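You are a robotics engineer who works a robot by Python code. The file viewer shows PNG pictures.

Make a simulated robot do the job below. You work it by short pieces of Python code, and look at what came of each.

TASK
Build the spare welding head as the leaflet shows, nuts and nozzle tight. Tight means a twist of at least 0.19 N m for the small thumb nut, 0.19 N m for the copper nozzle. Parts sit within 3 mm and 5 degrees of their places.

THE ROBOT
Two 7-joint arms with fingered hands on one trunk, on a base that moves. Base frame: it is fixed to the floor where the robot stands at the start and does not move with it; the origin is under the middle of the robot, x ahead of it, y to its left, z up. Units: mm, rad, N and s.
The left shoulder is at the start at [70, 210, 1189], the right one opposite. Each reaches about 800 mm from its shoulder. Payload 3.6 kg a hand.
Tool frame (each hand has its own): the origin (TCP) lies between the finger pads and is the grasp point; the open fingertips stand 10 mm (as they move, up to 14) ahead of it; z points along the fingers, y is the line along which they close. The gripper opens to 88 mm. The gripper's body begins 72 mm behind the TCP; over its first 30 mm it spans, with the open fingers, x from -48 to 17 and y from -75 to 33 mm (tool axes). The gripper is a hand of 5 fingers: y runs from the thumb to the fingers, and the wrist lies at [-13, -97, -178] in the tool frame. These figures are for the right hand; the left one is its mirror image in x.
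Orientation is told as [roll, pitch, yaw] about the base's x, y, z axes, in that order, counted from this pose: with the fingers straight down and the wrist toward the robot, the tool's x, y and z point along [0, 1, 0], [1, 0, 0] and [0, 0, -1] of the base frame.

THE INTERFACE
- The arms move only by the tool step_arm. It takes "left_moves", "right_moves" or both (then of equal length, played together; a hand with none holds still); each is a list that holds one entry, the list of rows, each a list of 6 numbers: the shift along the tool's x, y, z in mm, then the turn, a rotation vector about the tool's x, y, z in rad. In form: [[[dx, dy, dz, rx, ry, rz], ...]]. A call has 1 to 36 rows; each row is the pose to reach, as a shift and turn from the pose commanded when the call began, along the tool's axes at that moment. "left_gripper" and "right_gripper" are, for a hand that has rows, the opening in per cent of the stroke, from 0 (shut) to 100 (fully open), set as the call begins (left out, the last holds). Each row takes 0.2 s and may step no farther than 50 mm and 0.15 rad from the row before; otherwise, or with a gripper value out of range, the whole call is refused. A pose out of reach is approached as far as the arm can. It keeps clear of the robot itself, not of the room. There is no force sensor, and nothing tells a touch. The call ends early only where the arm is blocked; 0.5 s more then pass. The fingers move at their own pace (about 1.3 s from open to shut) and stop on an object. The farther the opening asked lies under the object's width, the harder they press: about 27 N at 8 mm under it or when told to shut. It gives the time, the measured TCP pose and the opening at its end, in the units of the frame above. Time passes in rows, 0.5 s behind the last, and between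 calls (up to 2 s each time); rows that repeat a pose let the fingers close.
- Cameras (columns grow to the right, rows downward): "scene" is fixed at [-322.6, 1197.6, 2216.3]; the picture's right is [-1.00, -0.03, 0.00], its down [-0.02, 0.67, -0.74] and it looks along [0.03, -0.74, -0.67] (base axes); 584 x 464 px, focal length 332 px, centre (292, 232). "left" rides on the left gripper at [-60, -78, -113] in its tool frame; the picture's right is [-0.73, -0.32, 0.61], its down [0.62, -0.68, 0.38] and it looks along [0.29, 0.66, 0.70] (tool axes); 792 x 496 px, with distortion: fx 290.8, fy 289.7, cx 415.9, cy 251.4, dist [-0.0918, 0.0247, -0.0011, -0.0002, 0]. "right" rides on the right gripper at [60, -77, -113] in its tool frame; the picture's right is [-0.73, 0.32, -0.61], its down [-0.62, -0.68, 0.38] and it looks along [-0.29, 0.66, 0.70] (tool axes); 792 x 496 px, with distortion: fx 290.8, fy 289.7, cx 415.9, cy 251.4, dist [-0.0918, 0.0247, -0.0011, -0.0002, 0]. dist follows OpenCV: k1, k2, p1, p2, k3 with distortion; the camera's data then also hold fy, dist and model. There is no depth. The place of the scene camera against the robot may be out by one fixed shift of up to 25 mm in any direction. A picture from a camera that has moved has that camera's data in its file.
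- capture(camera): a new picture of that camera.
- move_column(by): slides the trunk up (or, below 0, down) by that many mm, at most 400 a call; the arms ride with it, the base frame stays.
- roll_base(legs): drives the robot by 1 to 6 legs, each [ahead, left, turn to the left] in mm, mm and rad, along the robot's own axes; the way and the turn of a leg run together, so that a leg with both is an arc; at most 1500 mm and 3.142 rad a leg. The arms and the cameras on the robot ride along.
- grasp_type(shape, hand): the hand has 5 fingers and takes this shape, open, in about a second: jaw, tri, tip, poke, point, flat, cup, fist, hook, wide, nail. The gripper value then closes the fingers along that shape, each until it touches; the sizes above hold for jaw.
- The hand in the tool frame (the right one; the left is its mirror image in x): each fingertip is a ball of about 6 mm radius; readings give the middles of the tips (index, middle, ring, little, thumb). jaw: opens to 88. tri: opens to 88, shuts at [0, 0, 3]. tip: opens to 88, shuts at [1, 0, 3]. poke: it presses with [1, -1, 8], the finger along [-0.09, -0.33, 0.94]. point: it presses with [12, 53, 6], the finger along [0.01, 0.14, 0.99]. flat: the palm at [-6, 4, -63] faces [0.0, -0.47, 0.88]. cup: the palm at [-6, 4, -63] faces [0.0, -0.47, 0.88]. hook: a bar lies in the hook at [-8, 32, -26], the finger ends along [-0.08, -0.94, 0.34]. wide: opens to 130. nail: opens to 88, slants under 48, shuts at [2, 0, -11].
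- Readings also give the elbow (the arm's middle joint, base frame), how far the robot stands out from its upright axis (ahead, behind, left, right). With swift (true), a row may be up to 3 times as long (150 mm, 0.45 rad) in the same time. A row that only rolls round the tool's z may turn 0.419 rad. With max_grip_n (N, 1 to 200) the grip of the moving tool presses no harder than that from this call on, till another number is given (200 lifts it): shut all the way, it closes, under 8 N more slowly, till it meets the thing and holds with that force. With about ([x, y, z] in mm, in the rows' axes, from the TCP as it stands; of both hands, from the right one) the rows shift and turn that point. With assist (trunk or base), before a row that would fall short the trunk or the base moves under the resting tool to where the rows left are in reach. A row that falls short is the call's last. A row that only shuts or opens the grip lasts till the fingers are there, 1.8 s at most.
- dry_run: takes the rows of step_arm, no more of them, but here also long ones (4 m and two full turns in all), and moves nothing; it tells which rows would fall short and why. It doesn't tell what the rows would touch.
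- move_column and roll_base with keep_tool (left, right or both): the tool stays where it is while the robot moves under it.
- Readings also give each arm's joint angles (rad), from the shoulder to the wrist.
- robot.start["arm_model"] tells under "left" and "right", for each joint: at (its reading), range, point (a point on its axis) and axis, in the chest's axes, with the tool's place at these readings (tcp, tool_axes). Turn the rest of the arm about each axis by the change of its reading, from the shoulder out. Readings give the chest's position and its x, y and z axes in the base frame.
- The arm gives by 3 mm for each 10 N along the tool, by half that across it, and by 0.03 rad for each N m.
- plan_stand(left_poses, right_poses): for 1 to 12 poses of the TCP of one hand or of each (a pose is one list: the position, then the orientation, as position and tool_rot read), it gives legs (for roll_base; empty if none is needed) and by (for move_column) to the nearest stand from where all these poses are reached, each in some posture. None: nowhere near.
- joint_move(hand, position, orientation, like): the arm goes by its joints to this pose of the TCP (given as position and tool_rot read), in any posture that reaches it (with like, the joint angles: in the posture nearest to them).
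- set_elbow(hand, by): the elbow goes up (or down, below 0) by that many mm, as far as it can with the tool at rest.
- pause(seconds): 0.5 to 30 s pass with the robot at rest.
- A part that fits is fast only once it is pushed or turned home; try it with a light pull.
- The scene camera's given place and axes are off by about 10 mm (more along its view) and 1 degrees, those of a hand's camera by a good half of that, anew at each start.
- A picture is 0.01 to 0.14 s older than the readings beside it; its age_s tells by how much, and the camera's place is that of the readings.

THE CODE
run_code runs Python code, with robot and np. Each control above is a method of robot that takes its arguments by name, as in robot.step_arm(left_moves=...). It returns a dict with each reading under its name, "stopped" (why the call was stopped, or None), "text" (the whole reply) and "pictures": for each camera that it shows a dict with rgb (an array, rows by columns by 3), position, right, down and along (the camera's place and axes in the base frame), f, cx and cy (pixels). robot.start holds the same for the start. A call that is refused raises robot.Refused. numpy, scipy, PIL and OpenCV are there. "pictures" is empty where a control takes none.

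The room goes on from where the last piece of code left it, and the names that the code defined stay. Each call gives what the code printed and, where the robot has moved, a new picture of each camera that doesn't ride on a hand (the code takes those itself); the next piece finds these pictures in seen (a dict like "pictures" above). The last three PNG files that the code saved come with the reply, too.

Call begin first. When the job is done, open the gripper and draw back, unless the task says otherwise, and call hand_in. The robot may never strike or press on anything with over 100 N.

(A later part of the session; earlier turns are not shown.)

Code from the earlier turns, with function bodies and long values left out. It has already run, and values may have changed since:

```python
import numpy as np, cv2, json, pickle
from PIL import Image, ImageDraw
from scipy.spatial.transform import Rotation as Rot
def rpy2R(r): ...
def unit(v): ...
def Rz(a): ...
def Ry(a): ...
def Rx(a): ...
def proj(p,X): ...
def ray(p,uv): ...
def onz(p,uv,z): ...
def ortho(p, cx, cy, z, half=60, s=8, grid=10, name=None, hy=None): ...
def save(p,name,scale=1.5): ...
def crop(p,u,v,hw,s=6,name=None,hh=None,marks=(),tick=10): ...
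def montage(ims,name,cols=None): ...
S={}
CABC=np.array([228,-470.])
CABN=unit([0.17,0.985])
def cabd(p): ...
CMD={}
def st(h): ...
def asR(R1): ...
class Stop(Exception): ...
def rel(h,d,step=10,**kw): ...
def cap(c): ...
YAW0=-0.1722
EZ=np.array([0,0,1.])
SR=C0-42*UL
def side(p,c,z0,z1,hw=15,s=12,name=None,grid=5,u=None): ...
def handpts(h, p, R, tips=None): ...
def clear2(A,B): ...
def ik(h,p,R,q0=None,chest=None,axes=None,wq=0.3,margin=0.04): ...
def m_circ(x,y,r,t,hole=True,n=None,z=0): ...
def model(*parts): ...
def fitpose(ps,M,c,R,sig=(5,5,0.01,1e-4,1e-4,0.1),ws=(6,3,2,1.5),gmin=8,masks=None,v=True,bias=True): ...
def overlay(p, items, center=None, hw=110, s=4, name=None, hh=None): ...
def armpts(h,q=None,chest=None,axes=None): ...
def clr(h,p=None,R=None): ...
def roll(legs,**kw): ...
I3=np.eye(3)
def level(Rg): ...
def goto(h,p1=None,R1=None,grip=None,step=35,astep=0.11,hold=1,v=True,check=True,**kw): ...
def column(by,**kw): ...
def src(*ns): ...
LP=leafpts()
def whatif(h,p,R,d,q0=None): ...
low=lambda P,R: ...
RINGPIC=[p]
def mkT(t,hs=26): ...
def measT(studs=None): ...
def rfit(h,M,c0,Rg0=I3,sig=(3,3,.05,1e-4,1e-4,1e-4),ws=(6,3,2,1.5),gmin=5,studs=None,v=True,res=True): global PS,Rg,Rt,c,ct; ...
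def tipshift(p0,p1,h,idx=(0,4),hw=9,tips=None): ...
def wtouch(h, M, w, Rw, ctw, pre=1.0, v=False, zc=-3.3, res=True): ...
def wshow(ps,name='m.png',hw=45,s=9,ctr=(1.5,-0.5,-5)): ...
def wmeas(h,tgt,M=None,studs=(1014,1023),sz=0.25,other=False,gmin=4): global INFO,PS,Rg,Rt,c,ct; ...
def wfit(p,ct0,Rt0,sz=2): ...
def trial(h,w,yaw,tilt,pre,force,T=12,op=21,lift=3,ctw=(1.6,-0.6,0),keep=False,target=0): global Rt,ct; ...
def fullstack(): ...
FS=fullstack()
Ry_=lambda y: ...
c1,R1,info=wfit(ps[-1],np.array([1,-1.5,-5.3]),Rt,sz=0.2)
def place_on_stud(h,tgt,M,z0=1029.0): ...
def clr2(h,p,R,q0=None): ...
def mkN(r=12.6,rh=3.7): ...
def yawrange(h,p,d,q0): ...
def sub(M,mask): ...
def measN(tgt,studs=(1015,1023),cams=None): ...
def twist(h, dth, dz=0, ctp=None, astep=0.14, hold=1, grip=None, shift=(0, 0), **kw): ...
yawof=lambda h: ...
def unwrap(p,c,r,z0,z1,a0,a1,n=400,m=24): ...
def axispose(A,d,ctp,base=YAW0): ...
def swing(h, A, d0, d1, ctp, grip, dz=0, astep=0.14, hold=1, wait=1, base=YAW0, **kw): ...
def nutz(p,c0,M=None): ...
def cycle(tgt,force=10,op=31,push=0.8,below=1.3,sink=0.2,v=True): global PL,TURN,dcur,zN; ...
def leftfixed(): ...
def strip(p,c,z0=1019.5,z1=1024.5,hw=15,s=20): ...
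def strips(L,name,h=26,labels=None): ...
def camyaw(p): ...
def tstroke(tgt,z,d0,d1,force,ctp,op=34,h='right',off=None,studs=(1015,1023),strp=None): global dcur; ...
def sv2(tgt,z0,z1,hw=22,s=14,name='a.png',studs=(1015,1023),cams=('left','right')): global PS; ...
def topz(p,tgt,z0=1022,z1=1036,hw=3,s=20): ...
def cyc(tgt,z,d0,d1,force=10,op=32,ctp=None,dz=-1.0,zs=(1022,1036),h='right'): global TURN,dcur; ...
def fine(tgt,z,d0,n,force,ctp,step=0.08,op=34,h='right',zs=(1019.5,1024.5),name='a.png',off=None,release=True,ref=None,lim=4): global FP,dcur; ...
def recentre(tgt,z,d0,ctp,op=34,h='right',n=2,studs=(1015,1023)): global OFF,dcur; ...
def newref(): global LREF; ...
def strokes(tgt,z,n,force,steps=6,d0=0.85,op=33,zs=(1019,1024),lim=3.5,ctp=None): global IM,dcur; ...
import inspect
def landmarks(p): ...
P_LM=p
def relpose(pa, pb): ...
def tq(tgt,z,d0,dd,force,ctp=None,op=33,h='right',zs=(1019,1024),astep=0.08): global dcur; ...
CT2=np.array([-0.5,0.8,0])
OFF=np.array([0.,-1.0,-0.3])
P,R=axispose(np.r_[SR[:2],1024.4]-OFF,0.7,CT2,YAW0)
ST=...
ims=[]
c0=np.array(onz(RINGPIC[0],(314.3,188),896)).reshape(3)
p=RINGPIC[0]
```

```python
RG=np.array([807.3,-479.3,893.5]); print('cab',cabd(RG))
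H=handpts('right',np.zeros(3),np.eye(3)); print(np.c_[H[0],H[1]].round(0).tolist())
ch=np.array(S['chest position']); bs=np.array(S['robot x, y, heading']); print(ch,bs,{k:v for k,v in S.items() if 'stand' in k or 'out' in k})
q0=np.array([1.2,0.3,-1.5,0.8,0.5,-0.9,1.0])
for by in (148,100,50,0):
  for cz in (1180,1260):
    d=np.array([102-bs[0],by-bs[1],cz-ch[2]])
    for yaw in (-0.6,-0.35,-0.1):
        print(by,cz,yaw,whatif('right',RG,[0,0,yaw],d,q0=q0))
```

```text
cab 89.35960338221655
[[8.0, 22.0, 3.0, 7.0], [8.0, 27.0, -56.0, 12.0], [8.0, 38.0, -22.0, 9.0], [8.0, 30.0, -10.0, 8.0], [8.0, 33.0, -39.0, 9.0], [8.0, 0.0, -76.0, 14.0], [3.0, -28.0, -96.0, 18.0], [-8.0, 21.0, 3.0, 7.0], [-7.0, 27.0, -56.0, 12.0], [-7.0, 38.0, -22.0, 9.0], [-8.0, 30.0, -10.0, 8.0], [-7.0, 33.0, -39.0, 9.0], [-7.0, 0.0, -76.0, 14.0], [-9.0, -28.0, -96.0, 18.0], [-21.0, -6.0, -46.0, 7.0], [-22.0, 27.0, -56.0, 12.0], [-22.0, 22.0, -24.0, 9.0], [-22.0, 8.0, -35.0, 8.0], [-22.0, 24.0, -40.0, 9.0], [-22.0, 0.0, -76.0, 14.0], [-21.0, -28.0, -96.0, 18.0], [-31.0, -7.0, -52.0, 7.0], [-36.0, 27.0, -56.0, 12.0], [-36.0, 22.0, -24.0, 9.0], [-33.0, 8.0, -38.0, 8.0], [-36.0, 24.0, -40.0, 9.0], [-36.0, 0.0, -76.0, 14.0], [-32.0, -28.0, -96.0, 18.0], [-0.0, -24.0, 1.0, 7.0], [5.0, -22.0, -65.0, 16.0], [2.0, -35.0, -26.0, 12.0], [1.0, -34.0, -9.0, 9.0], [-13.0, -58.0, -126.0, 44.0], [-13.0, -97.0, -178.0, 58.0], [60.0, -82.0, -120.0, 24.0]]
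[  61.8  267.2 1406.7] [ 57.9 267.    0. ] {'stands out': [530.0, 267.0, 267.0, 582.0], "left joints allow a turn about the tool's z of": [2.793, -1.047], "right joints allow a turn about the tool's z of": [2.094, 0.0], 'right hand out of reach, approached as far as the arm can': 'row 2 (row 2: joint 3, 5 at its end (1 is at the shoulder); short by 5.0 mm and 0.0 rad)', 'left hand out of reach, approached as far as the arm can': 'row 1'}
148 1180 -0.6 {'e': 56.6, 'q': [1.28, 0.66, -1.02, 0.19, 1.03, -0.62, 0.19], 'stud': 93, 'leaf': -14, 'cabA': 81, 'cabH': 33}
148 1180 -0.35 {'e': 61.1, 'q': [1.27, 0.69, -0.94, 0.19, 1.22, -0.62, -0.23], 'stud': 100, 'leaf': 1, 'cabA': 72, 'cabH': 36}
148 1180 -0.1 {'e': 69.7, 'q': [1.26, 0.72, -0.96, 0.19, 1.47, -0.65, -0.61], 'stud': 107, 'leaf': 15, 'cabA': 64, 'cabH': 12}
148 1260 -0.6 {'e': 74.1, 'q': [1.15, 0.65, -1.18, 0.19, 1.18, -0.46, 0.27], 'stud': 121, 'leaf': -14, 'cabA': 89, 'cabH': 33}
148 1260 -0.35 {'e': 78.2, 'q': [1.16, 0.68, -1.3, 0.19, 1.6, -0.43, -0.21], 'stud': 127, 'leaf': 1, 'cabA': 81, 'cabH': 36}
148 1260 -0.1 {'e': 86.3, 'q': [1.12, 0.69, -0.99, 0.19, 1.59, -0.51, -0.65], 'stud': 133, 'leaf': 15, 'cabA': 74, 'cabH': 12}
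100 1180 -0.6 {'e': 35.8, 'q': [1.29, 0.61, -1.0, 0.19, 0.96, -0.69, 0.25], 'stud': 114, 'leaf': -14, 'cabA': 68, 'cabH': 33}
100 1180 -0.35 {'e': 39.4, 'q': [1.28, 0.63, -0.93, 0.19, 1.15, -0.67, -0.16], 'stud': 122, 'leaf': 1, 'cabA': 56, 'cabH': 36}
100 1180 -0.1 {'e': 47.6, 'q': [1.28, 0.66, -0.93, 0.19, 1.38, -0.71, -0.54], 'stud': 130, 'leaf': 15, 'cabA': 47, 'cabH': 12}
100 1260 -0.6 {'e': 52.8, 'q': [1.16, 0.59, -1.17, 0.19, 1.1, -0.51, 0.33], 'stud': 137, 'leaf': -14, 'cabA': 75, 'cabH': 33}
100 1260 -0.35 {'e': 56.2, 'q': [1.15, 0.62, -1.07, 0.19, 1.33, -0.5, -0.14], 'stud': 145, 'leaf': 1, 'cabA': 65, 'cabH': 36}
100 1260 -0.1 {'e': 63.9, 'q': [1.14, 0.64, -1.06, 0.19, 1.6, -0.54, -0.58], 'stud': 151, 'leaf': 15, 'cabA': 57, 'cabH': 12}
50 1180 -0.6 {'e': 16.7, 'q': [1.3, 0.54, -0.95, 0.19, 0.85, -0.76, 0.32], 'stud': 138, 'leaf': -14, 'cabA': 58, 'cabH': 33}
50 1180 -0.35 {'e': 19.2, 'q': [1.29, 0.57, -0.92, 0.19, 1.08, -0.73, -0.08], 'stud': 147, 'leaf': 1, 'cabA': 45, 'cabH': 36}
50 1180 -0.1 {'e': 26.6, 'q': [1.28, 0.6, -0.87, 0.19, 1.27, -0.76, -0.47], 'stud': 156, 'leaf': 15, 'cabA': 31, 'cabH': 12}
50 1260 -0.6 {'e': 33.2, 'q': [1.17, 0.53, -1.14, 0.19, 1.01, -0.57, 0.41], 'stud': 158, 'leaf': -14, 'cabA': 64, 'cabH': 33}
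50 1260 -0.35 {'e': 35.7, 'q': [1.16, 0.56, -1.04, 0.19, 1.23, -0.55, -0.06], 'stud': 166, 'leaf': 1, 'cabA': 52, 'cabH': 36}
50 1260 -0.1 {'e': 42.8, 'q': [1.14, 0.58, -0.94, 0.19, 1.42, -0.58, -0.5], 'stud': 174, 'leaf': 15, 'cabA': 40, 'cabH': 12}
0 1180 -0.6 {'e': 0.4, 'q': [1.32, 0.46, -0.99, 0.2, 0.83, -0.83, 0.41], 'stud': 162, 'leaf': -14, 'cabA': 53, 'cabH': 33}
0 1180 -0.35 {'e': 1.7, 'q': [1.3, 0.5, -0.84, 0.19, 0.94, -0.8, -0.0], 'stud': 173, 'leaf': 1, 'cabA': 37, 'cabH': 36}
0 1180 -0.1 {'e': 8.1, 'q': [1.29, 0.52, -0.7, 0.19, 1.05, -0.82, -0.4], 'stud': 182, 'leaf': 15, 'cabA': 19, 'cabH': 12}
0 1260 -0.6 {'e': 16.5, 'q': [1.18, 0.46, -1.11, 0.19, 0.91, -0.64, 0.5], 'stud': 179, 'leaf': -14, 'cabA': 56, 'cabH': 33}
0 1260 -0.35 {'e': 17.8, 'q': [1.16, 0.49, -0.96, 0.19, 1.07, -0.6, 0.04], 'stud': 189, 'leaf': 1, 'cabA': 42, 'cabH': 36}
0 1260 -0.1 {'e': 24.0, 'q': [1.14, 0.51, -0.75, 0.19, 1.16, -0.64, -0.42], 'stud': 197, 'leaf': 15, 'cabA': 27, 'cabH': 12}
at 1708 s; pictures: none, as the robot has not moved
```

```python
def attitude(yaw,lean,pitch):
    R=rpy2R([0,0,yaw]); return R@Ry(lean)@Rx(pitch)
R=attitude(0,0.5,0); print('lean+0.5 wrist',R@np.array([-13,-97,-178.])); R=attitude(0,0,0.3); print('pitch+0.3 wrist',R@np.array([-13,-97,-178.]), R[:,1])
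TIPS={'tri':np.array([[7,24,3],[-7,24,3],[-21,-5,-47],[-30,-7,-52],[0,-25,2.]]),'tip':np.array([[1,25,3],[-7,-4,-40],[-21,-5,-47],[-30,-7,-52],[0,-25,2.]])}
out=[]
for sh in ('tri','tip'):
  for yaw in np.arange(-1.4,0.01,0.1):
    for lean in np.arange(-0.7,0.71,0.1):
      for pitch in (-0.12,0,0.12):
        if sh=='tri' and abs(lean)>0.31: continue
        R=attitude(yaw,lean,pitch); H=handpts('right',RG+EZ*0.0,R,tips=TIPS[sh])
        zl=(H[0][:,2]-H[1]).min()-880; cl=clear2(H,LP); cc=min(cabd(a)-r for a,r in zip(*H)); w=RG+R@np.array([-13,-97,-178.])
        if zl>0: out.append((min(cl,cc),sh,round(yaw,2),round(lean,2),pitch,round(zl),round(cl),round(cc),np.round(w).tolist()))
for sh in ('tri','tip'):
    for o in sorted([o for o in out if o[1]==sh],key=lambda o:-o[0])[:10]: print(o[1:])
```

```text
lean+0.5 wrist [-97.   -96.75 149.98]
pitch+0.3 wrist [-40.07 -13.   198.72] [ 0.96  0.   -0.3 ]
('tri', np.float64(0.0), np.float64(-0.2), -0.12, 2, 21, 31, [690.0, -459.0, 1058.0])
('tri', np.float64(-0.1), np.float64(-0.1), -0.12, 2, 20, 27, [691.0, -464.0, 1059.0])
('tri', np.float64(0.0), np.float64(-0.1), 0, 3, 18, 20, [710.0, -474.0, 1072.0])
('tri', np.float64(-0.2), np.float64(-0.0), -0.12, 2, 17, 22, [689.0, -469.0, 1059.0])
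('tri', np.float64(0.0), np.float64(-0.1), -0.12, 2, 25, 15, [690.0, -476.0, 1059.0])
('tri', np.float64(-0.3), np.float64(0.1), -0.12, 2, 15, 17, [686.0, -473.0, 1056.0])
('tri', np.float64(-0.1), np.float64(-0.2), -0.12, 2, 14, 43, [692.0, -448.0, 1058.0])
('tri', np.float64(-0.4), np.float64(0.2), -0.12, 2, 14, 14, [681.0, -475.0, 1053.0])
('tri', np.float64(0.0), np.float64(-0.2), 0, 2, 14, 37, [710.0, -457.0, 1071.0])
('tri', np.float64(-0.2), np.float64(-0.1), -0.12, 2, 13, 38, [693.0, -452.0, 1059.0])
('tip', np.float64(-1.4), np.float64(-0.7), 0.12, 1, 26, 45, [904.0, -386.0, 1046.0])
('tip', np.float64(0.0), np.float64(-0.2), -0.12, 2, 21, 31, [690.0, -459.0, 1058.0])
('tip', np.float64(-0.1), np.float64(-0.1), -0.12, 2, 20, 27, [691.0, -464.0, 1059.0])
('tip', np.float64(-1.4), np.float64(-0.7), 0, 4, 18, 49, [894.0, -366.0, 1038.0])
('tip', np.float64(0.0), np.float64(-0.1), 0, 3, 18, 20, [710.0, -474.0, 1072.0])
('tip', np.float64(-0.2), np.float64(-0.0), -0.12, 2, 17, 22, [689.0, -469.0, 1059.0])
('tip', np.float64(-1.3), np.float64(-0.7), 0.12, 1, 16, 48, [895.0, -377.0, 1046.0])
('tip', np.float64(-0.9), np.float64(0.7), -0.12, 2, 20, 15, [643.0, -459.0, 1011.0])
('tip', np.float64(0.0), np.float64(-0.1), -0.12, 2, 25, 15, [690.0, -476.0, 1059.0])
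('tip', np.float64(-0.3), np.float64(0.1), -0.12, 2, 15, 17, [686.0, -473.0, 1056.0])
at 1708 s; pictures: none, as the robot has not moved
```

```python
def whatif2(h,p,R,bn,cz,q0=None):
    bs=np.array(S['robot x, y, heading']); ch=np.array(S['chest position']); R=asR(R); p=np.array(p,float)
    Q=Rz(bn[2]-bs[2]); o0=np.r_[bs[:2],ch[2]]; o1=np.r_[bn[:2],cz]
    q,e=ik(h,Q.T@(p-o1)+o0,Q.T@R,q0=q0); A=armpts(h,q); A=((A[0]-o0)@Q.T+o1,A[1]); H=handpts(h,p,R)
    return dict(e=round(e,1),q=np.round(q,2).tolist(),stack=round(min(clear2(A,FS),clear2(H,FS))),leaf=round(min(clear2(H,LP),clear2(A,LP))),cabA=round(min(cabd(a)-r for a,r in zip(*A))),cabH=round(min(cabd(a)-r for a,r in zip(*H))),zA=round((A[0][:,2]-A[1]).min()))
RR=attitude(-0.05,-0.15,-0.12)
print([ (np.round(j['range'],2).tolist()) for j in robot.start['arm_model']['right']['joints']] if 'joints' in robot.start['arm_model']['right'] else robot.start['arm_model']['right'].keys())
for bn in ([102,60,0.2],[102,80,0.35],[102,80,0.5],[102,100,0.6],[102,60,0.4]):
    for cz in (1160,1220):
        print(bn,cz,whatif2('right',RG,RR,np.array(bn),cz,q0=q0))
```

```text
dict_keys(['at', 'range', 'point', 'axis', 'slides', 'tcp', 'tool_axes'])
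[102, 60, 0.2] 1160 {'e': 0.0, 'q': [1.08, 1.03, -0.92, 0.59, 1.37, -0.72, -0.38], 'stack': 170, 'leaf': 18, 'cabA': 32, 'cabH': 29, 'zA': 967}
[102, 60, 0.2] 1220 {'e': 1.4, 'q': [1.12, 0.85, -0.99, 0.2, 1.66, -0.6, -0.75], 'stack': 150, 'leaf': 18, 'cabA': 33, 'cabH': 29, 'zA': 967}
[102, 80, 0.35] 1160 {'e': 0.0, 'q': [0.88, 1.24, -0.79, 0.56, 1.57, -0.7, -0.52], 'stack': 153, 'leaf': 18, 'cabA': 32, 'cabH': 29, 'zA': 967}
[102, 80, 0.35] 1220 {'e': 2.6, 'q': [1.0, 1.06, -1.12, 0.19, 2.04, -0.6, -0.89], 'stack': 133, 'leaf': 18, 'cabA': 34, 'cabH': 29, 'zA': 967}
[102, 80, 0.5] 1160 {'e': 0.0, 'q': [0.78, 1.5, -1.2, 0.62, 2.21, -0.55, -0.66], 'stack': 162, 'leaf': 18, 'cabA': 32, 'cabH': 29, 'zA': 967}
[102, 80, 0.5] 1220 {'e': 0.0, 'q': [0.62, 1.21, -0.49, 0.23, 1.84, -0.65, -0.93], 'stack': 127, 'leaf': 18, 'cabA': 32, 'cabH': 29, 'zA': 967}
[102, 100, 0.6] 1160 {'e': 1.7, 'q': [0.69, 1.43, -1.36, 0.19, 2.76, -0.71, -1.04], 'stack': 90, 'leaf': 18, 'cabA': 34, 'cabH': 29, 'zA': 967}
[102, 100, 0.6] 1220 {'e': 12.1, 'q': [0.37, 1.33, -0.92, 0.19, 2.68, -0.6, -1.11], 'stack': 106, 'leaf': 17, 'cabA': 43, 'cabH': 29, 'zA': 968}
[102, 60, 0.4] 1160 {'e': 0.0, 'q': [0.88, 1.41, -1.11, 0.77, 1.76, -0.57, -0.35], 'stack': 194, 'leaf': 18, 'cabA': 32, 'cabH': 29, 'zA': 967}
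[102, 60, 0.4] 1220 {'e': 0.0, 'q': [0.61, 1.22, -0.65, 0.58, 1.65, -0.57, -0.53], 'stack': 177, 'leaf': 18, 'cabA': 32, 'cabH': 29, 'zA': 967}
at 1708 s; pictures: none, as the robot has not moved
```

```python
e1=np.array(onz(P_LM,(5/1.5,412/1.5),880)).ravel(); e2=np.array(onz(P_LM,(245/1.5,738/1.5),880)).ravel(); n_=unit(np.array([e1[1]-e2[1],e2[0]-e1[0],0])); print(e1,e2,n_)
for b in ([100,50],[102,148],[58,267]): print(b,(e1[:2]-np.array(b))@n_[:2])
P,R=CMD['left']
goto('left',P+[-10,110,60],R,step=35,hold=0)
print(clr('left',[520,330,1180],rpy2R([-0.4,-0.6,-0.3])))
goto('left',[520,330,1180],rpy2R([-0.4,-0.6,-0.3]),step=40,hold=1)
p=cap('left'); save(p,'a.png')
```

```text
[420.31 127.83 880.  ] [391.38 -24.39 880.  ] [ 0.98 -0.19  0.  ]
[100, 50] 300.14585581295256
[102, 148] 316.48020588721204
[58, 267] 381.92675869713617
t=1710 l p=[547.8, 163.1, 1044.5] r=[-0.52, -0.693, -0.213] dev=[-2.7, -0.7, -0.3] [2, -2, -4] open=37.0 q=[0.94, 0.36, -1.84, 1.64, 2.33, 0.88, -0.79]
{'arm_stud': 461, 'hand_stud': 394, 'leaf': 485, 'other': 391, 'cab': 824, 'ik': 0.0, 'q': [1.42, 0.99, -2.0, 2.31, 2.72, 0.76, -1.02]}
t=1712 l p=[519.4, 330.7, 1179.0] r=[-0.404, -0.605, -0.306] dev=[-0.6, 0.7, -1.0] [-5, -4, -8] open=37.0 q=[1.33, 1.02, -1.91, 2.32, 2.73, 0.73, -1.08]
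at 1712 s; pictures: scene, a.png
```

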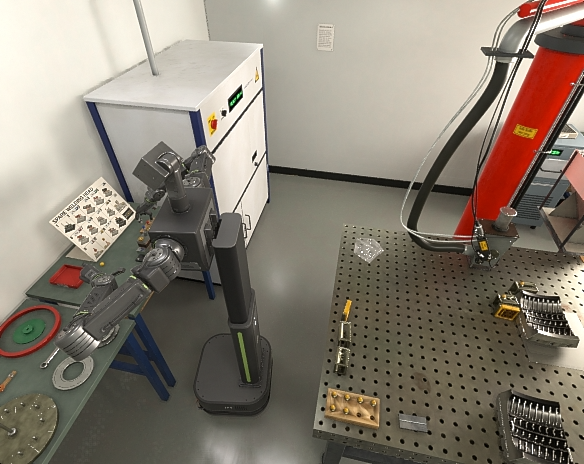

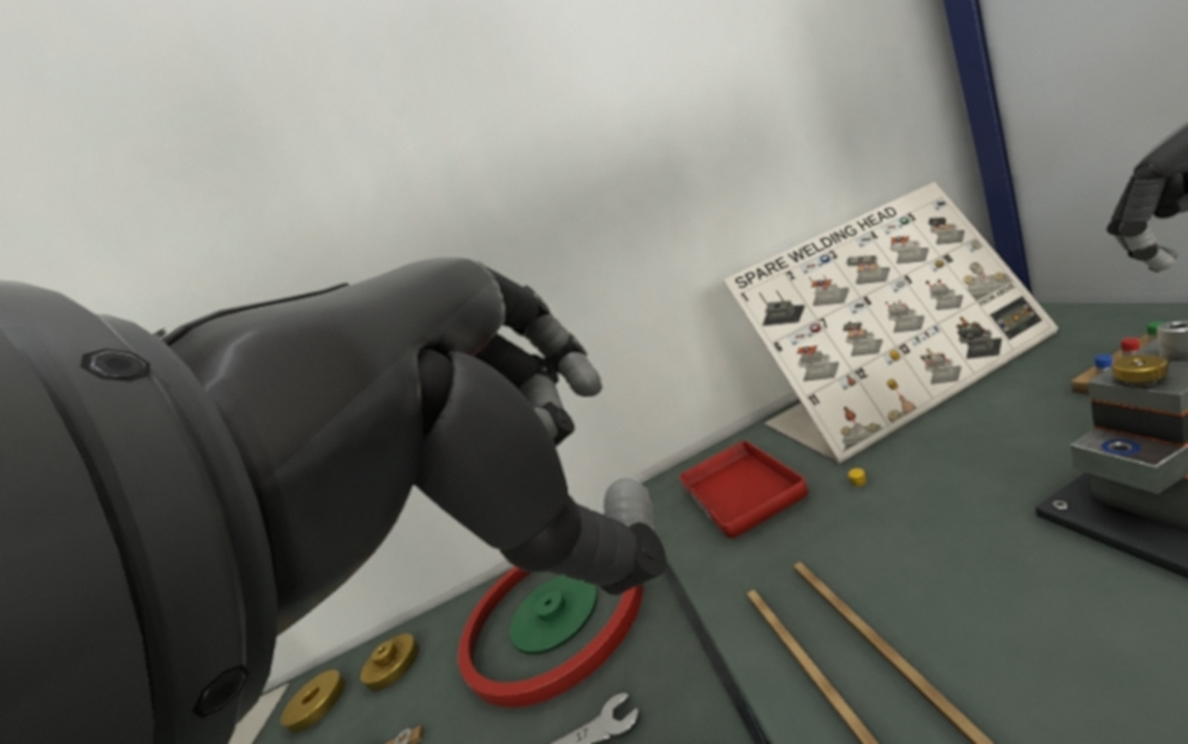

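```python
goto('left',[560,250,1290],rpy2R([-0.35,-0.45,-1.0]),step=35,hold=1)
p=cap('left'); save(p,'a.png')
P,R=CMD['right']; H=handpts('right',P,R); cp=P+R@np.array([60,-77,-113.]); u=proj(p,cp[None])[0]; print(u,np.linalg.norm(cp-p['position']))
im=crop(p,u[0],u[1],90,s=5,marks=[tuple(u)]); im.save('b.png')
```

```text
t=1714 l p=[558.5, 249.3, 1288.8] r=[-0.344, -0.451, -1.007] dev=[-1.5, -0.7, -1.2] [2, -5, -4] open=37.0 q=[1.87, 0.7, -1.99, 1.85, 2.66, -0.27, -0.66]
[633.83 172.84] 461.2631947982444
at 1714 s; pictures: scene, a.png, b.png
```

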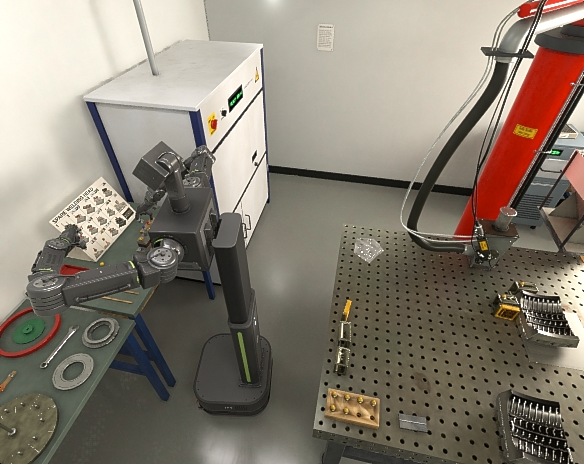

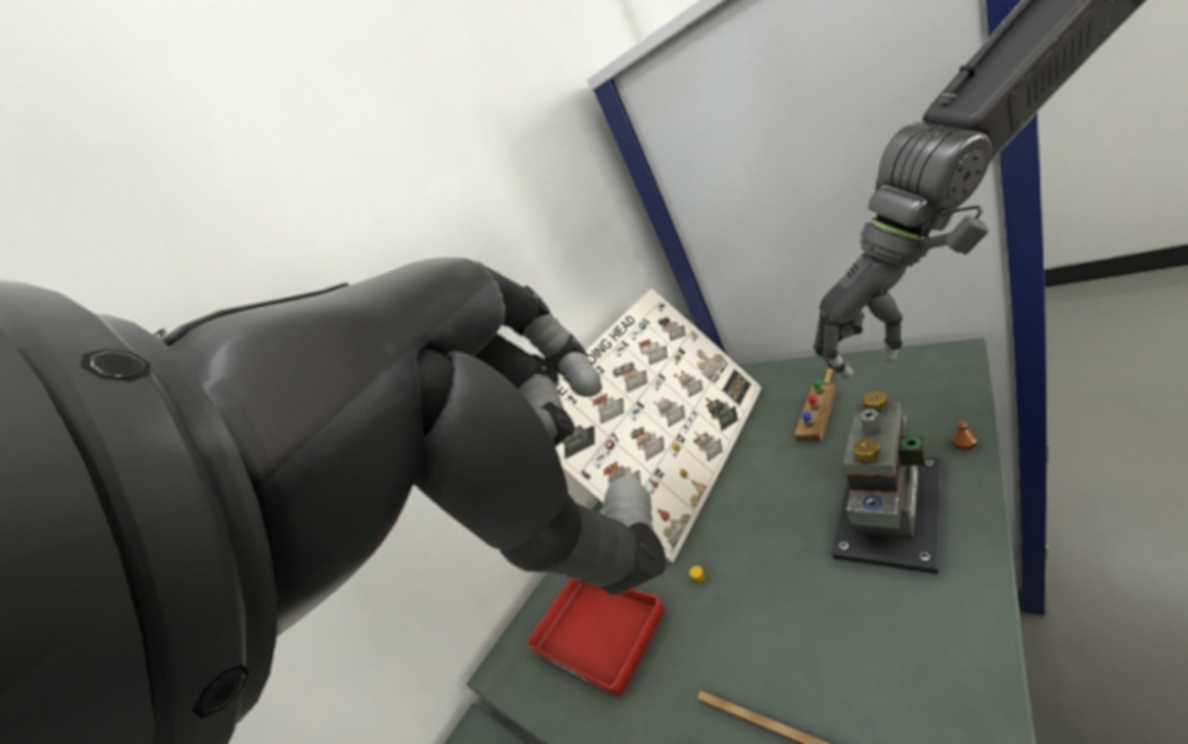

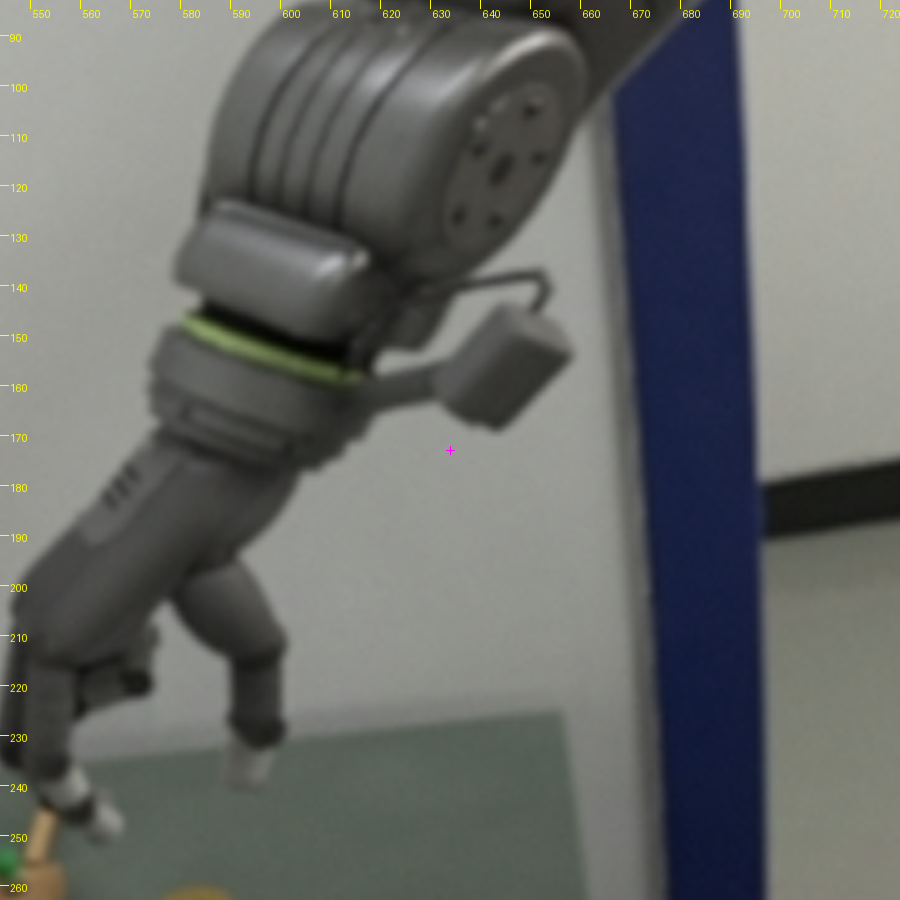

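```python
print({k:v for k,v in S.items() if 'elbow' in k})
bs=np.array(S['robot x, y, heading']); qq=np.array(S['right_joints'] if 'right_joints' in S else [1.39,1.54,-1.9,2.0,0.94,-0.53,0.62])
R1=attitude(-0.3,0,-0.12)
steps=[([560,-200,1110],R1,bs,1406),([600,-260,1100],R1,bs,1406),([600,-260,1100],R1,bs,1300),([630,-310,1060],R1,bs,1300),([630,-310,1060],R1,bs,1220)]
for f in (0.33,0.66,1): steps.append(([630,-310,1060],R1,bs+(np.array([100,50,0.35])-bs)*f,1220))
steps+=[([680,-430,1000],RR,np.array([100,50,0.35]),1220),([680,-430,1000],RR,np.array([100,50,0.35]),1170),(RG+EZ*60,RR,np.array([100,50,0.35]),1170),(RG,RR,np.array([100,50,0.35]),1170)]
for P,R,b,cz in steps:
    w=whatif2('right',P,R,b,cz,q0=qq); qq=np.array(w['q']); print(np.round(P),np.round(b,2),cz,w)
```

```text
{'left_elbow': [372.6, 655.9, 1469.4], 'right_elbow': [164.5, -246.8, 1391.1]}
[ 560 -200 1110] [ 57.9 267.    0. ] 1406 {'e': 0.0, 'q': [1.41, 1.48, -1.82, 1.81, 0.7, -0.67, 1.14], 'stack': 112, 'leaf': 238, 'cabA': 145, 'cabH': 267, 'zA': 1183}
[ 600 -260 1100] [ 57.9 267.    0. ] 1406 {'e': 0.0, 'q': [1.42, 1.36, -1.84, 1.47, 0.98, -0.5, 0.84], 'stack': 155, 'leaf': 190, 'cabA': 159, 'cabH': 214, 'zA': 1173}
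[ 600 -260 1100] [ 57.9 267.    0. ] 1300 {'e': 0.0, 'q': [1.6, 1.45, -1.71, 1.57, 1.16, -0.78, 0.61], 'stack': 155, 'leaf': 190, 'cabA': 148, 'cabH': 214, 'zA': 1173}
[ 630 -310 1060] [ 57.9 267.    0. ] 1300 {'e': 0.0, 'q': [1.49, 1.32, -1.72, 1.22, 1.38, -0.61, 0.35], 'stack': 168, 'leaf': 137, 'cabA': 167, 'cabH': 170, 'zA': 1133}
[ 630 -310 1060] [ 57.9 267.    0. ] 1220 {'e': 0.0, 'q': [1.64, 1.34, -1.64, 1.26, 1.39, -0.83, 0.29], 'stack': 168, 'leaf': 137, 'cabA': 163, 'cabH': 170, 'zA': 1133}
[ 630 -310 1060] [ 71.79 195.39   0.12] 1220 {'e': 0.0, 'q': [1.65, 1.6, -1.63, 1.65, 1.17, -0.92, 0.6], 'stack': 168, 'leaf': 137, 'cabA': 91, 'cabH': 170, 'zA': 1133}
[ 630 -310 1060] [ 85.69 123.78   0.23] 1220 {'e': 0.0, 'q': [1.65, 1.8, -1.62, 1.95, 1.03, -1.03, 0.83], 'stack': 168, 'leaf': 137, 'cabA': 30, 'cabH': 170, 'zA': 1133}
[ 630 -310 1060] [100.    50.     0.35] 1220 {'e': 0.0, 'q': [1.65, 1.95, -1.61, 2.2, 0.93, -1.16, 1.02], 'stack': 168, 'leaf': 137, 'cabA': -24, 'cabH': 170, 'zA': 1133}
[ 680 -430 1000] [100.    50.     0.35] 1220 {'e': 0.0, 'q': [1.59, 1.89, -1.75, 1.69, 1.15, -0.7, 0.35], 'stack': 226, 'leaf': 50, 'cabA': -19, 'cabH': 56, 'zA': 1074}
[ 680 -430 1000] [100.    50.     0.35] 1170 {'e': 0.0, 'q': [1.62, 1.91, -1.62, 1.71, 1.22, -0.85, 0.27], 'stack': 226, 'leaf': 50, 'cabA': -21, 'cabH': 56, 'zA': 1074}
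[ 807. -479.  954.] [100.    50.     0.35] 1170 {'e': 0.0, 'q': [1.42, 1.4, -1.59, 0.85, 1.67, -0.65, -0.22], 'stack': 229, 'leaf': 27, 'cabA': 32, 'cabH': 29, 'zA': 1027}
[ 807. -479.  894.] [100.    50.     0.35] 1170 {'e': 0.0, 'q': [1.24, 1.33, -1.59, 0.76, 1.85, -0.5, -0.32], 'stack': 207, 'leaf': 18, 'cabA': 32, 'cabH': 29, 'zA': 967}
at 1714 s; pictures: none, as the robot has not moved
```

```python
AM=robot.start['arm_model']['right']; print(np.round(AM['point'],0).tolist())
HP=np.array([[630,-310,1060],[655,-390,1040],[700,-445,1020],[760,-470,1000],[807.3,-479.3,975]]); HRV=[Rot.from_matrix(x) for x in (R1,attitude(-0.2,-0.05,-0.12),attitude(-0.1,-0.1,-0.12),RR,RR)]
from scipy.spatial.transform import Slerp
SLP=Slerp(range(5),Rot.concatenate(HRV))
def hp(s): return np.array([np.interp(s,range(5),HP[:,k]) for k in range(3)]),SLP(s).as_matrix()
B0=bs.copy(); B1=np.array([100,60,0.33])
def worst(P,R,b,cz):
    sh=np.r_[b[:2],cz]+Rz(b[2])@np.array([74,-210,0.]); w=P+R@np.array([-13,-97,-178.]); L=np.linalg.norm(w-sh); rad=np.sqrt(max(303**2-(L/2)**2,0))
    return round(L),round(cabd((sh+w)/2)-rad-55)
for f in np.arange(0,1.01,0.125):
    b=B0+(B1-B0)*f; row=[]
    for s in np.arange(0,4.01,0.5):
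        L,wc=worst(*hp(s),b,1200); row.append(f"{L}/{wc}")
    print(f,' '.join(r.rjust(8) for r in row))
for s in np.arange(0,4.01,0.5):
    H=handpts('right',*hp(s)); print(s,round(clear2(H,LP)),round(min(cabd(a)-r for a,r in zip(*H))))
```

```text
[[68.0, -141.0, 0.0], [68.0, -209.0, 0.0], [44.0, -294.0, 26.0], [10.0, -494.0, 104.0], [87.0, -460.0, 154.0], [234.0, -345.0, 222.0], [267.0, -345.0, 178.0]]
0.0  515/151  552/166  591/204  627/259  664/247  693/244  722/241  743/240  764/240
0.125  489/122  527/131  565/152  601/211  638/237  667/234  697/231  718/230  739/230
0.25   465/96  501/101  539/114  576/145  612/227  642/224  671/221  692/221  714/220
0.375   440/73   476/74   514/82  550/103  587/142  617/214  646/211  668/211  689/211
0.5   416/52   452/50   489/54   526/69   562/95  592/140  622/202  643/201  665/201
0.625   393/32   428/28   465/29   501/41   538/59   568/89  598/143  619/192  642/192
0.75   370/13    405/8    441/6   478/15   514/29   544/53   574/86  596/128  618/182
0.875   348/-4  382/-11  418/-14   454/-8    491/2   521/22   551/48   573/75  595/117
1.0  326/-20  360/-28  395/-34  431/-29  468/-22   498/-5   528/17   551/38   573/66
0.0 137 170
0.5 115 131
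1.0 94 92
1.5 66 67
2.0 47 42
2.5 28 36
3.0 26 30
3.5 26 29
4.0 24 29
at 1714 s; pictures: none, as the robot has not moved
```

```python
goto('right',[520,-140,1110],[0,0,-0.1],step=30,hold=0)
goto('right',[600,-260,1100],R1,44/0.88,step=30,hold=0)
column(-105,keep_tool='right'); print(st('right'))
goto('right',*hp(0),step=30,hold=0)
column(-100,keep_tool='right'); print(st('right')); print(st('left'),S['left_elbow'])
goto('right',*hp(0.5),step=30,hold=1)
def baseto(b,h='right'):
    b0=np.array(S['robot x, y, heading']); dth=b[2]-b0[2]; d=Rz(-b0[2]-dth/2)@np.r_[np.array(b[:2])-b0[:2],0]
    r=roll([[float(d[0]),float(d[1]),float(dth)]],keep_tool=h); print(st('right'))
    if r['stopped']: raise Stop(r['stopped'])
save(cap('right'),'a.png')
```

```text
t=1715 r p=[520.9, -139.0, 1111.0] r=[0.004, -0.003, -0.098] dev=[0.9, 1.0, 1.0] [4, -3, 2] open=35.2 q=[1.43, 1.53, -1.82, 2.0, 0.87, -0.73, 0.91] cab=209
t=1717 r p=[601.8, -258.0, 1098.8] r=[0.001, -0.12, -0.298] dev=[1.8, 2.0, -1.2] [1, 0, 2] open=44.1 q=[1.45, 1.36, -1.88, 1.48, 0.97, -0.5, 0.86] cab=230
chest [61.0, 267.9, 1299.1] None
left cmd-meas [-0.42 -0.8   2.94] [1.74 5.77 2.35] rms 0.44219681680868433
right cmd-meas [0.32 0.06 2.34] [-2.94  0.68 -0.63] rms 0.46152175298165876
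t=1719 r p=[601.7, -258.9, 1097.3] r=[0.001, -0.119, -0.299] dev=[-0.3, -0.1, -2.3] [3, -1, 1] open=44.1 q=[1.72, 1.45, -1.84, 1.58, 1.16, -0.77, 0.63] cab=219
t=1720 r p=[629.6, -310.1, 1056.9] r=[0.001, -0.119, -0.299] dev=[-0.4, -0.1, -3.1] [1, 1, 1] open=44.1 q=[1.6, 1.32, -1.86, 1.24, 1.4, -0.58, 0.38] cab=235
chest [61.2, 267.1, 1203.3] None
left cmd-meas [-0.52  0.    1.84] [1.27 6.53 3.92] rms 0.44219681680868667
right cmd-meas [ 0.22 -0.11  1.85] [-2.67  1.37  1.4 ] rms 0.4168063933636117
t=1722 r p=[628.8, -310.2, 1057.3] r=[0.001, -0.121, -0.3] dev=[-0.2, 0.1, -1.9] [3, -1, -1] open=44.1 q=[1.77, 1.35, -1.76, 1.28, 1.4, -0.84, 0.3] cab=233
t=1722 l p=[559.0, 249.8, 1086.0] r=[-0.345, -0.453, -1.007] dev=[0.5, -0.0, -1.8] [-1, -7, -4] open=37.0 q=[1.86, 0.7, -1.98, 1.84, 2.64, -0.27, -0.66] [374.8, 657.1, 1265.6]
t=1724 r p=[644.8, -351.1, 1050.5] r=[-0.022, -0.123, -0.248] dev=[2.3, -1.1, 0.5] [2, -3, -1] open=44.1 q=[1.7, 1.25, -1.72, 0.99, 1.61, -0.8, -0.02] cab=247
at 1724 s; pictures: scene, a.png
```

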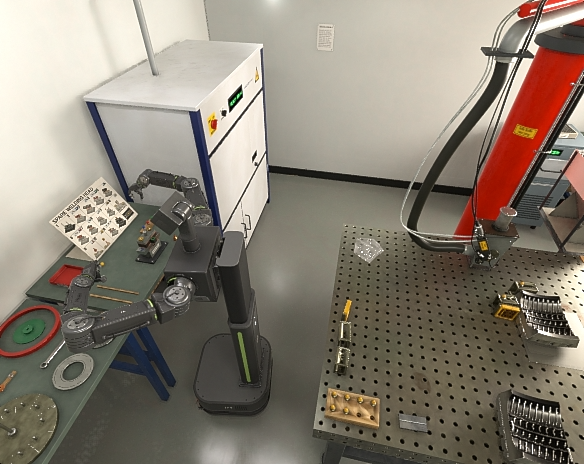

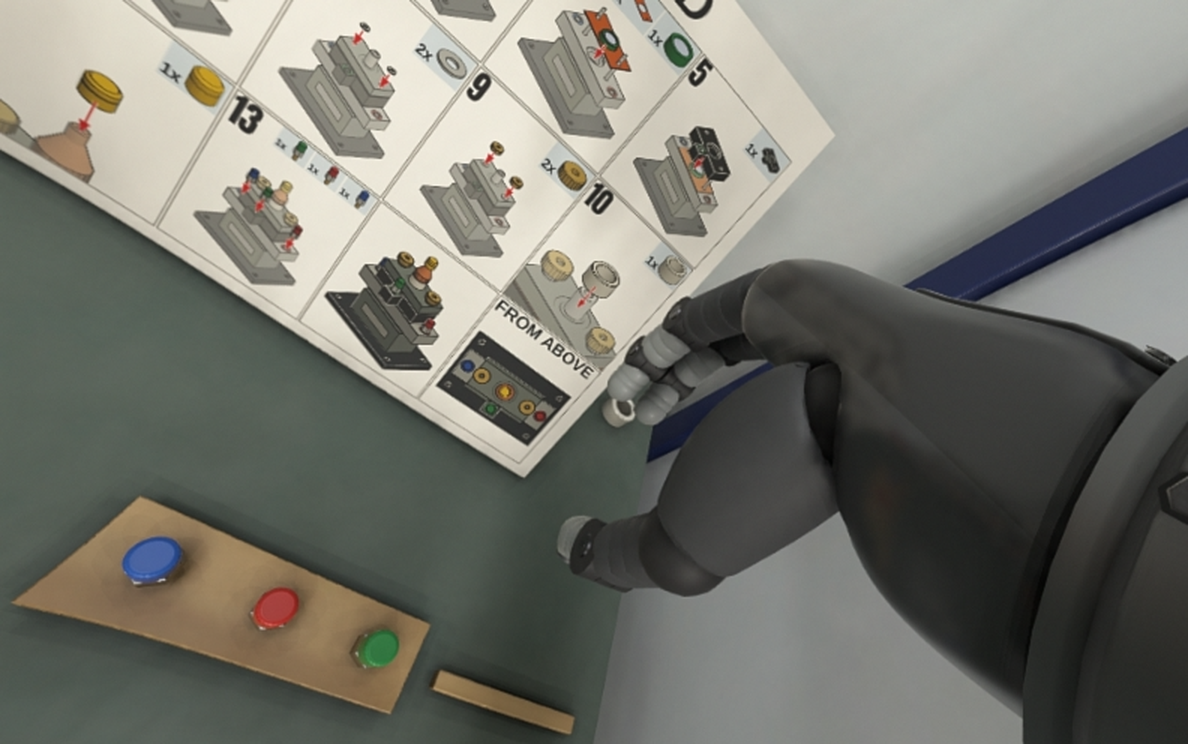

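```python
def seq(items):
    for k,v in items:
        if k=='f': baseto(B0+(B1-B0)*v)
        else: goto('right',*hp(v),step=25,hold=0)
        e=cabd(S['right_elbow'])
        if e<115: raise Stop(f'elbow {e}')
seq([('f',0.25),('s',1.5),('f',0.5),('s',2.3),('f',0.7)])
p=cap('right'); im=Image.fromarray(p['rgb']).resize((1188,744)); dr=ImageDraw.Draw(im)
E=np.array([LP[0][-21]+(LP[0][-1]-LP[0][-21])*f for f in np.linspace(0,1,30)]); cd_=np.array([CABN[1],-CABN[0]]); cd_*=np.sign(cd_[0])
CB=np.array([np.r_[CABC+cd_*s_,880] for s_ in np.arange(350,680,15)])
for X,col in ((E,'red'),(CB,'cyan'),(RG[None],'magenta')):
    for u in proj(p,X)*1.5: dr.ellipse([u[0]-2,u[1]-2,u[0]+2,u[1]+2],fill=col)
im.save('a.png')
```

```text
base [65.8, 212.5, 0.08] None
left cmd-meas [-0.36  0.25  3.19] [2.07 0.55 5.71] rms 0.45796590509769614
right cmd-meas [-1.5   0.82 -0.37] [-3.97 -0.04 -2.49] rms 0.4461531874777155
t=1726 r p=[645.3, -350.8, 1050.5] r=[-0.018, -0.122, -0.247] dev=[1.5, -0.8, 0.4] [4, 0, 2] open=44.1 q=[1.74, 1.48, -1.71, 1.35, 1.38, -0.85, 0.26] cab=185
t=1728 r p=[679.2, -417.6, 1031.6] r=[-0.07, -0.124, -0.138] dev=[1.7, -0.1, 1.6] [5, -4, 4] open=44.1 q=[1.59, 1.24, -1.64, 0.74, 1.81, -0.79, -0.38] cab=224
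base [81.3, 171.4, 0.172] None
left cmd-meas [ 1.81 -1.13  2.26] [-0.79  1.67  3.72] rms 0.4822938113992118
right cmd-meas [ 0.24 -0.51  0.18] [-3.32  1.31 -1.8 ] rms 0.4751680365280713
t=1729 r p=[678.4, -415.4, 1030.4] r=[-0.07, -0.124, -0.14] dev=[-0.2, 0.5, -0.2] [3, -1, 2] open=44.1 q=[1.63, 1.53, -1.66, 1.2, 1.53, -0.77, -0.03] cab=153
t=1730 r p=[718.2, -454.8, 1016.7] r=[-0.107, -0.121, -0.074] dev=[0.2, -2.3, 2.7] [9, -2, -2] open=44.1 q=[1.53, 1.29, -1.61, 0.69, 1.86, -0.76, -0.49] cab=197
base [84.0, 117.4, 0.226] None
left cmd-meas [-0.07  0.45  2.56] [-0.42 -2.49  5.18] rms 0.45903015950279447
right cmd-meas [ 0.57  0.37 -0.97] [-5.02 -1.9  -3.39] rms 0.4492348620105836
t=1732 r p=[718.8, -453.3, 1017.1] r=[-0.113, -0.12, -0.064] dev=[-0.6, -0.4, 1.0] [5, 2, 3] open=44.1 q=[1.57, 1.51, -1.65, 1.1, 1.59, -0.73, -0.15] cab=130
at 1732 s; pictures: scene, a.png
```

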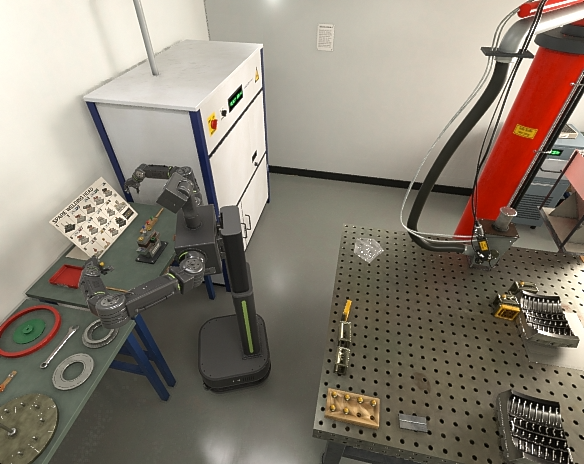

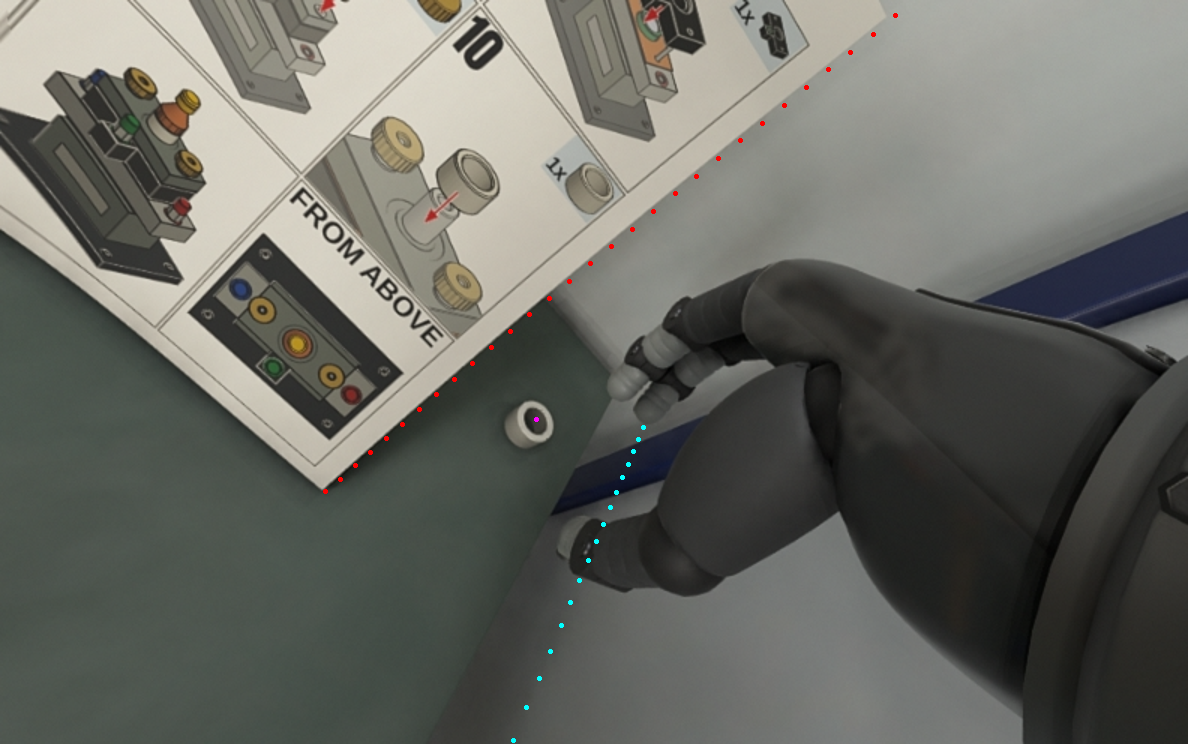

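```python
def bearing(p,u): d=np.array(ray(p,np.array(u)/1.5)).reshape(-1)[-3:]; return unit(d[:2])
def cross2(p,d,q,e): t=np.linalg.solve(np.c_[d,-e],q-p); return p+d*t[0]
for ua,ub in (((553,514),(543,308)),((1188,302),(860,0)),((574,468),(527,255)),((1188,212),(735,0))):
    X=cross2(p['position'][:2],bearing(p,ua),RINGPIC[0]['position'][:2],bearing(RINGPIC[0],ub)); print(X,cabd(X))
```

```text
[ 826.48 -590.96] -17.408511962368863
[ 824.05 -591.35] -18.204567704781223
[ 863.47 -578.87] 0.7968211700873001
[ 865.93 -581.7 ] -1.5809567162186393
at 1732 s; pictures: none, as the robot has not moved
```

```python
seq([('s',3),('f',0.85),('s',3.8),('f',1.0),('s',4)])
print(clr2('right',RG,RR))
RM=model((m_circ(0,0,14.1,3,hole=False,n=48),None),(m_circ(0,0,9.45,3,hole=True,n=32),None))
p=cap('right'); c1,R1_,info=fitpose(p,RM,RG,I3,sig=(4,4,0.5,1e-4,1e-4,1e-4),gmin=6); print(c1)
overlay(p,[(RM,c1,I3)],center=c1,hw=50,s=8,name='b.png'); save(p,'a.png'); RP1=p
```

```text
t=1734 r p=[758.9, -469.3, 1000.1] r=[-0.146, -0.118, -0.03] dev=[-1.1, 0.7, 0.1] [5, 0, 3] open=44.1 q=[1.49, 1.29, -1.62, 0.7, 1.82, -0.71, -0.46] cab=169
base [101.3, 93.9, 0.284] None
left cmd-meas [ 0.13 -0.74  2.64] [-1.56 -0.17  4.39] rms 0.46227515578320655
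right cmd-meas [-0.35  0.03  0.03] [-4.36 -1.94 -4.29] rms 0.4508124876408618
t=1735 r p=[759.4, -469.7, 999.8] r=[-0.149, -0.113, -0.033] dev=[0.4, -0.0, -0.0] [4, 2, 4] open=44.1 q=[1.51, 1.48, -1.64, 0.99, 1.64, -0.68, -0.22] cab=127
t=1736 r p=[798.3, -477.9, 980.5] r=[-0.144, -0.118, -0.03] dev=[0.5, -0.5, 0.5] [7, 0, 3] open=44.1 q=[1.4, 1.23, -1.57, 0.55, 1.91, -0.69, -0.53] cab=180
base [94.5, 62.2, 0.332] None
left cmd-meas [-0.38 -0.78  2.  ] [0.09 2.84 3.26] rms 0.4684776824018883
right cmd-meas [-0.92 -0.06 -0.01] [-4.17  0.17 -1.65] rms 0.43963839945200006
t=1738 r p=[800.0, -476.2, 980.2] r=[-0.148, -0.116, -0.025] dev=[0.9, 0.1, 0.0] [4, 0, 2] open=44.1 q=[1.44, 1.39, -1.64, 0.85, 1.71, -0.63, -0.25] cab=129
t=1739 r p=[807.2, -479.5, 975.8] r=[-0.147, -0.122, -0.032] dev=[-0.1, -0.2, 0.8] [4, -3, 0] open=44.1 q=[1.42, 1.34, -1.63, 0.77, 1.77, -0.62, -0.3] cab=139
Traceback (most recent call last):
  File "code271", line 2, in <module>
    print(clr2('right',RG,RR))
          ~~~~^^^^^^^^^^^^^^^
  File "code197", line 3, in clr2
    R=asR(R); q,e=ik(h,np.array(p,float),R,q0=q0); H=handpts(h,np.array(p,float),R); A=armpts(h,q)
                  ~~^^^^^^^^^^^^^^^^^^^^^^^^^^^^^
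KeyError: 'right'
at 1739 s; pictures: scene
```

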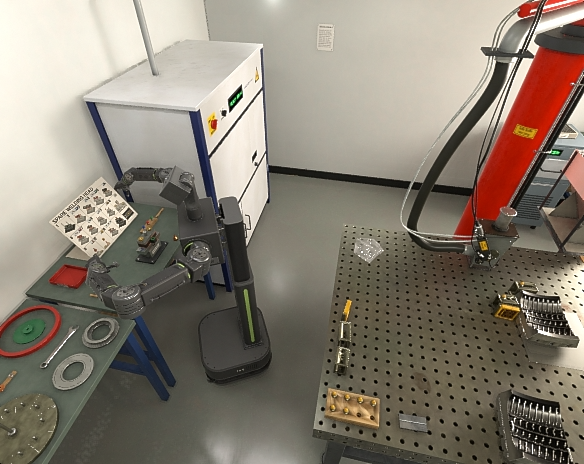

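```python
AM=robot.start['arm_model']
import types
mine={'R1','E','B0','B1','HP','RG','RM','ST','FP','N2','IM','HM','H','A','W','LB','REC','seq','strip','hp','worst','RR','CB','TIPS','OPN','HIST','CT2','SLP','HRV','bs','ch','q0','qq','steps','out','other','fine','cyc','tq','attitude','bearing','cross2','sv2','strokes','relpose','landmarks','recentre','newref','topz','baseto','e1','e2','n_','c0','cp','cd_'}
for n,f in list(globals().items()):
    if isinstance(f,types.FunctionType) and f.__code__.co_filename.startswith('code') and int(f.__code__.co_filename[4:])<208:
        def names(co):
            s=set(co.co_names)
            for k in co.co_consts:
                if isinstance(k,types.CodeType): s|=names(k)
            return s
        b=names(f.__code__)&mine
        if b: print(n,b)
print(clr2('right',*CMD['right'])); print(st('right')); print(clr2('right',RG,RR))
RM=model((m_circ(0,0,14.1,3,hole=False,n=48),None),(m_circ(0,0,9.45,3,hole=True,n=32),None))
p=cap('right'); c1,R1_,info=fitpose(p,RM,RG,I3,sig=(4,4,0.5,1e-4,1e-4,1e-4),gmin=6); print(c1)
overlay(p,[(RM,c1,I3)],center=c1,hw=50,s=8,name='b.png'); save(p,'a.png'); RP1=p
```

```text
{'e': 0.0, 'q': [1.41, 1.33, -1.63, 0.75, 1.78, -0.62, -0.31], 'handFS': 314, 'armFS': 232, 'leaf': 24, 'cab': 32}
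t=1739 r p=[807.2, -479.5, 975.8] r=[-0.147, -0.122, -0.032] dev=[-0.1, -0.2, 0.8] [4, -3, 0] open=44.1 q=[1.42, 1.34, -1.63, 0.77, 1.77, -0.62, -0.3] cab=139
{'e': 0.0, 'q': [1.11, 1.18, -1.49, 0.52, 2.05, -0.49, -0.56], 'handFS': 296, 'armFS': 183, 'leaf': 21, 'cab': 32}
fit [ 806.04 -478.21  893.68] rpy [0.0, 0.0, -0.0] d [-1.26  1.09  0.18] {'n': 80, 'inl': 64, 'med': 0.26, 'bias': -0.93}
[ 806.04 -478.21  893.68]
at 1739 s; pictures: b.png, a.png
```

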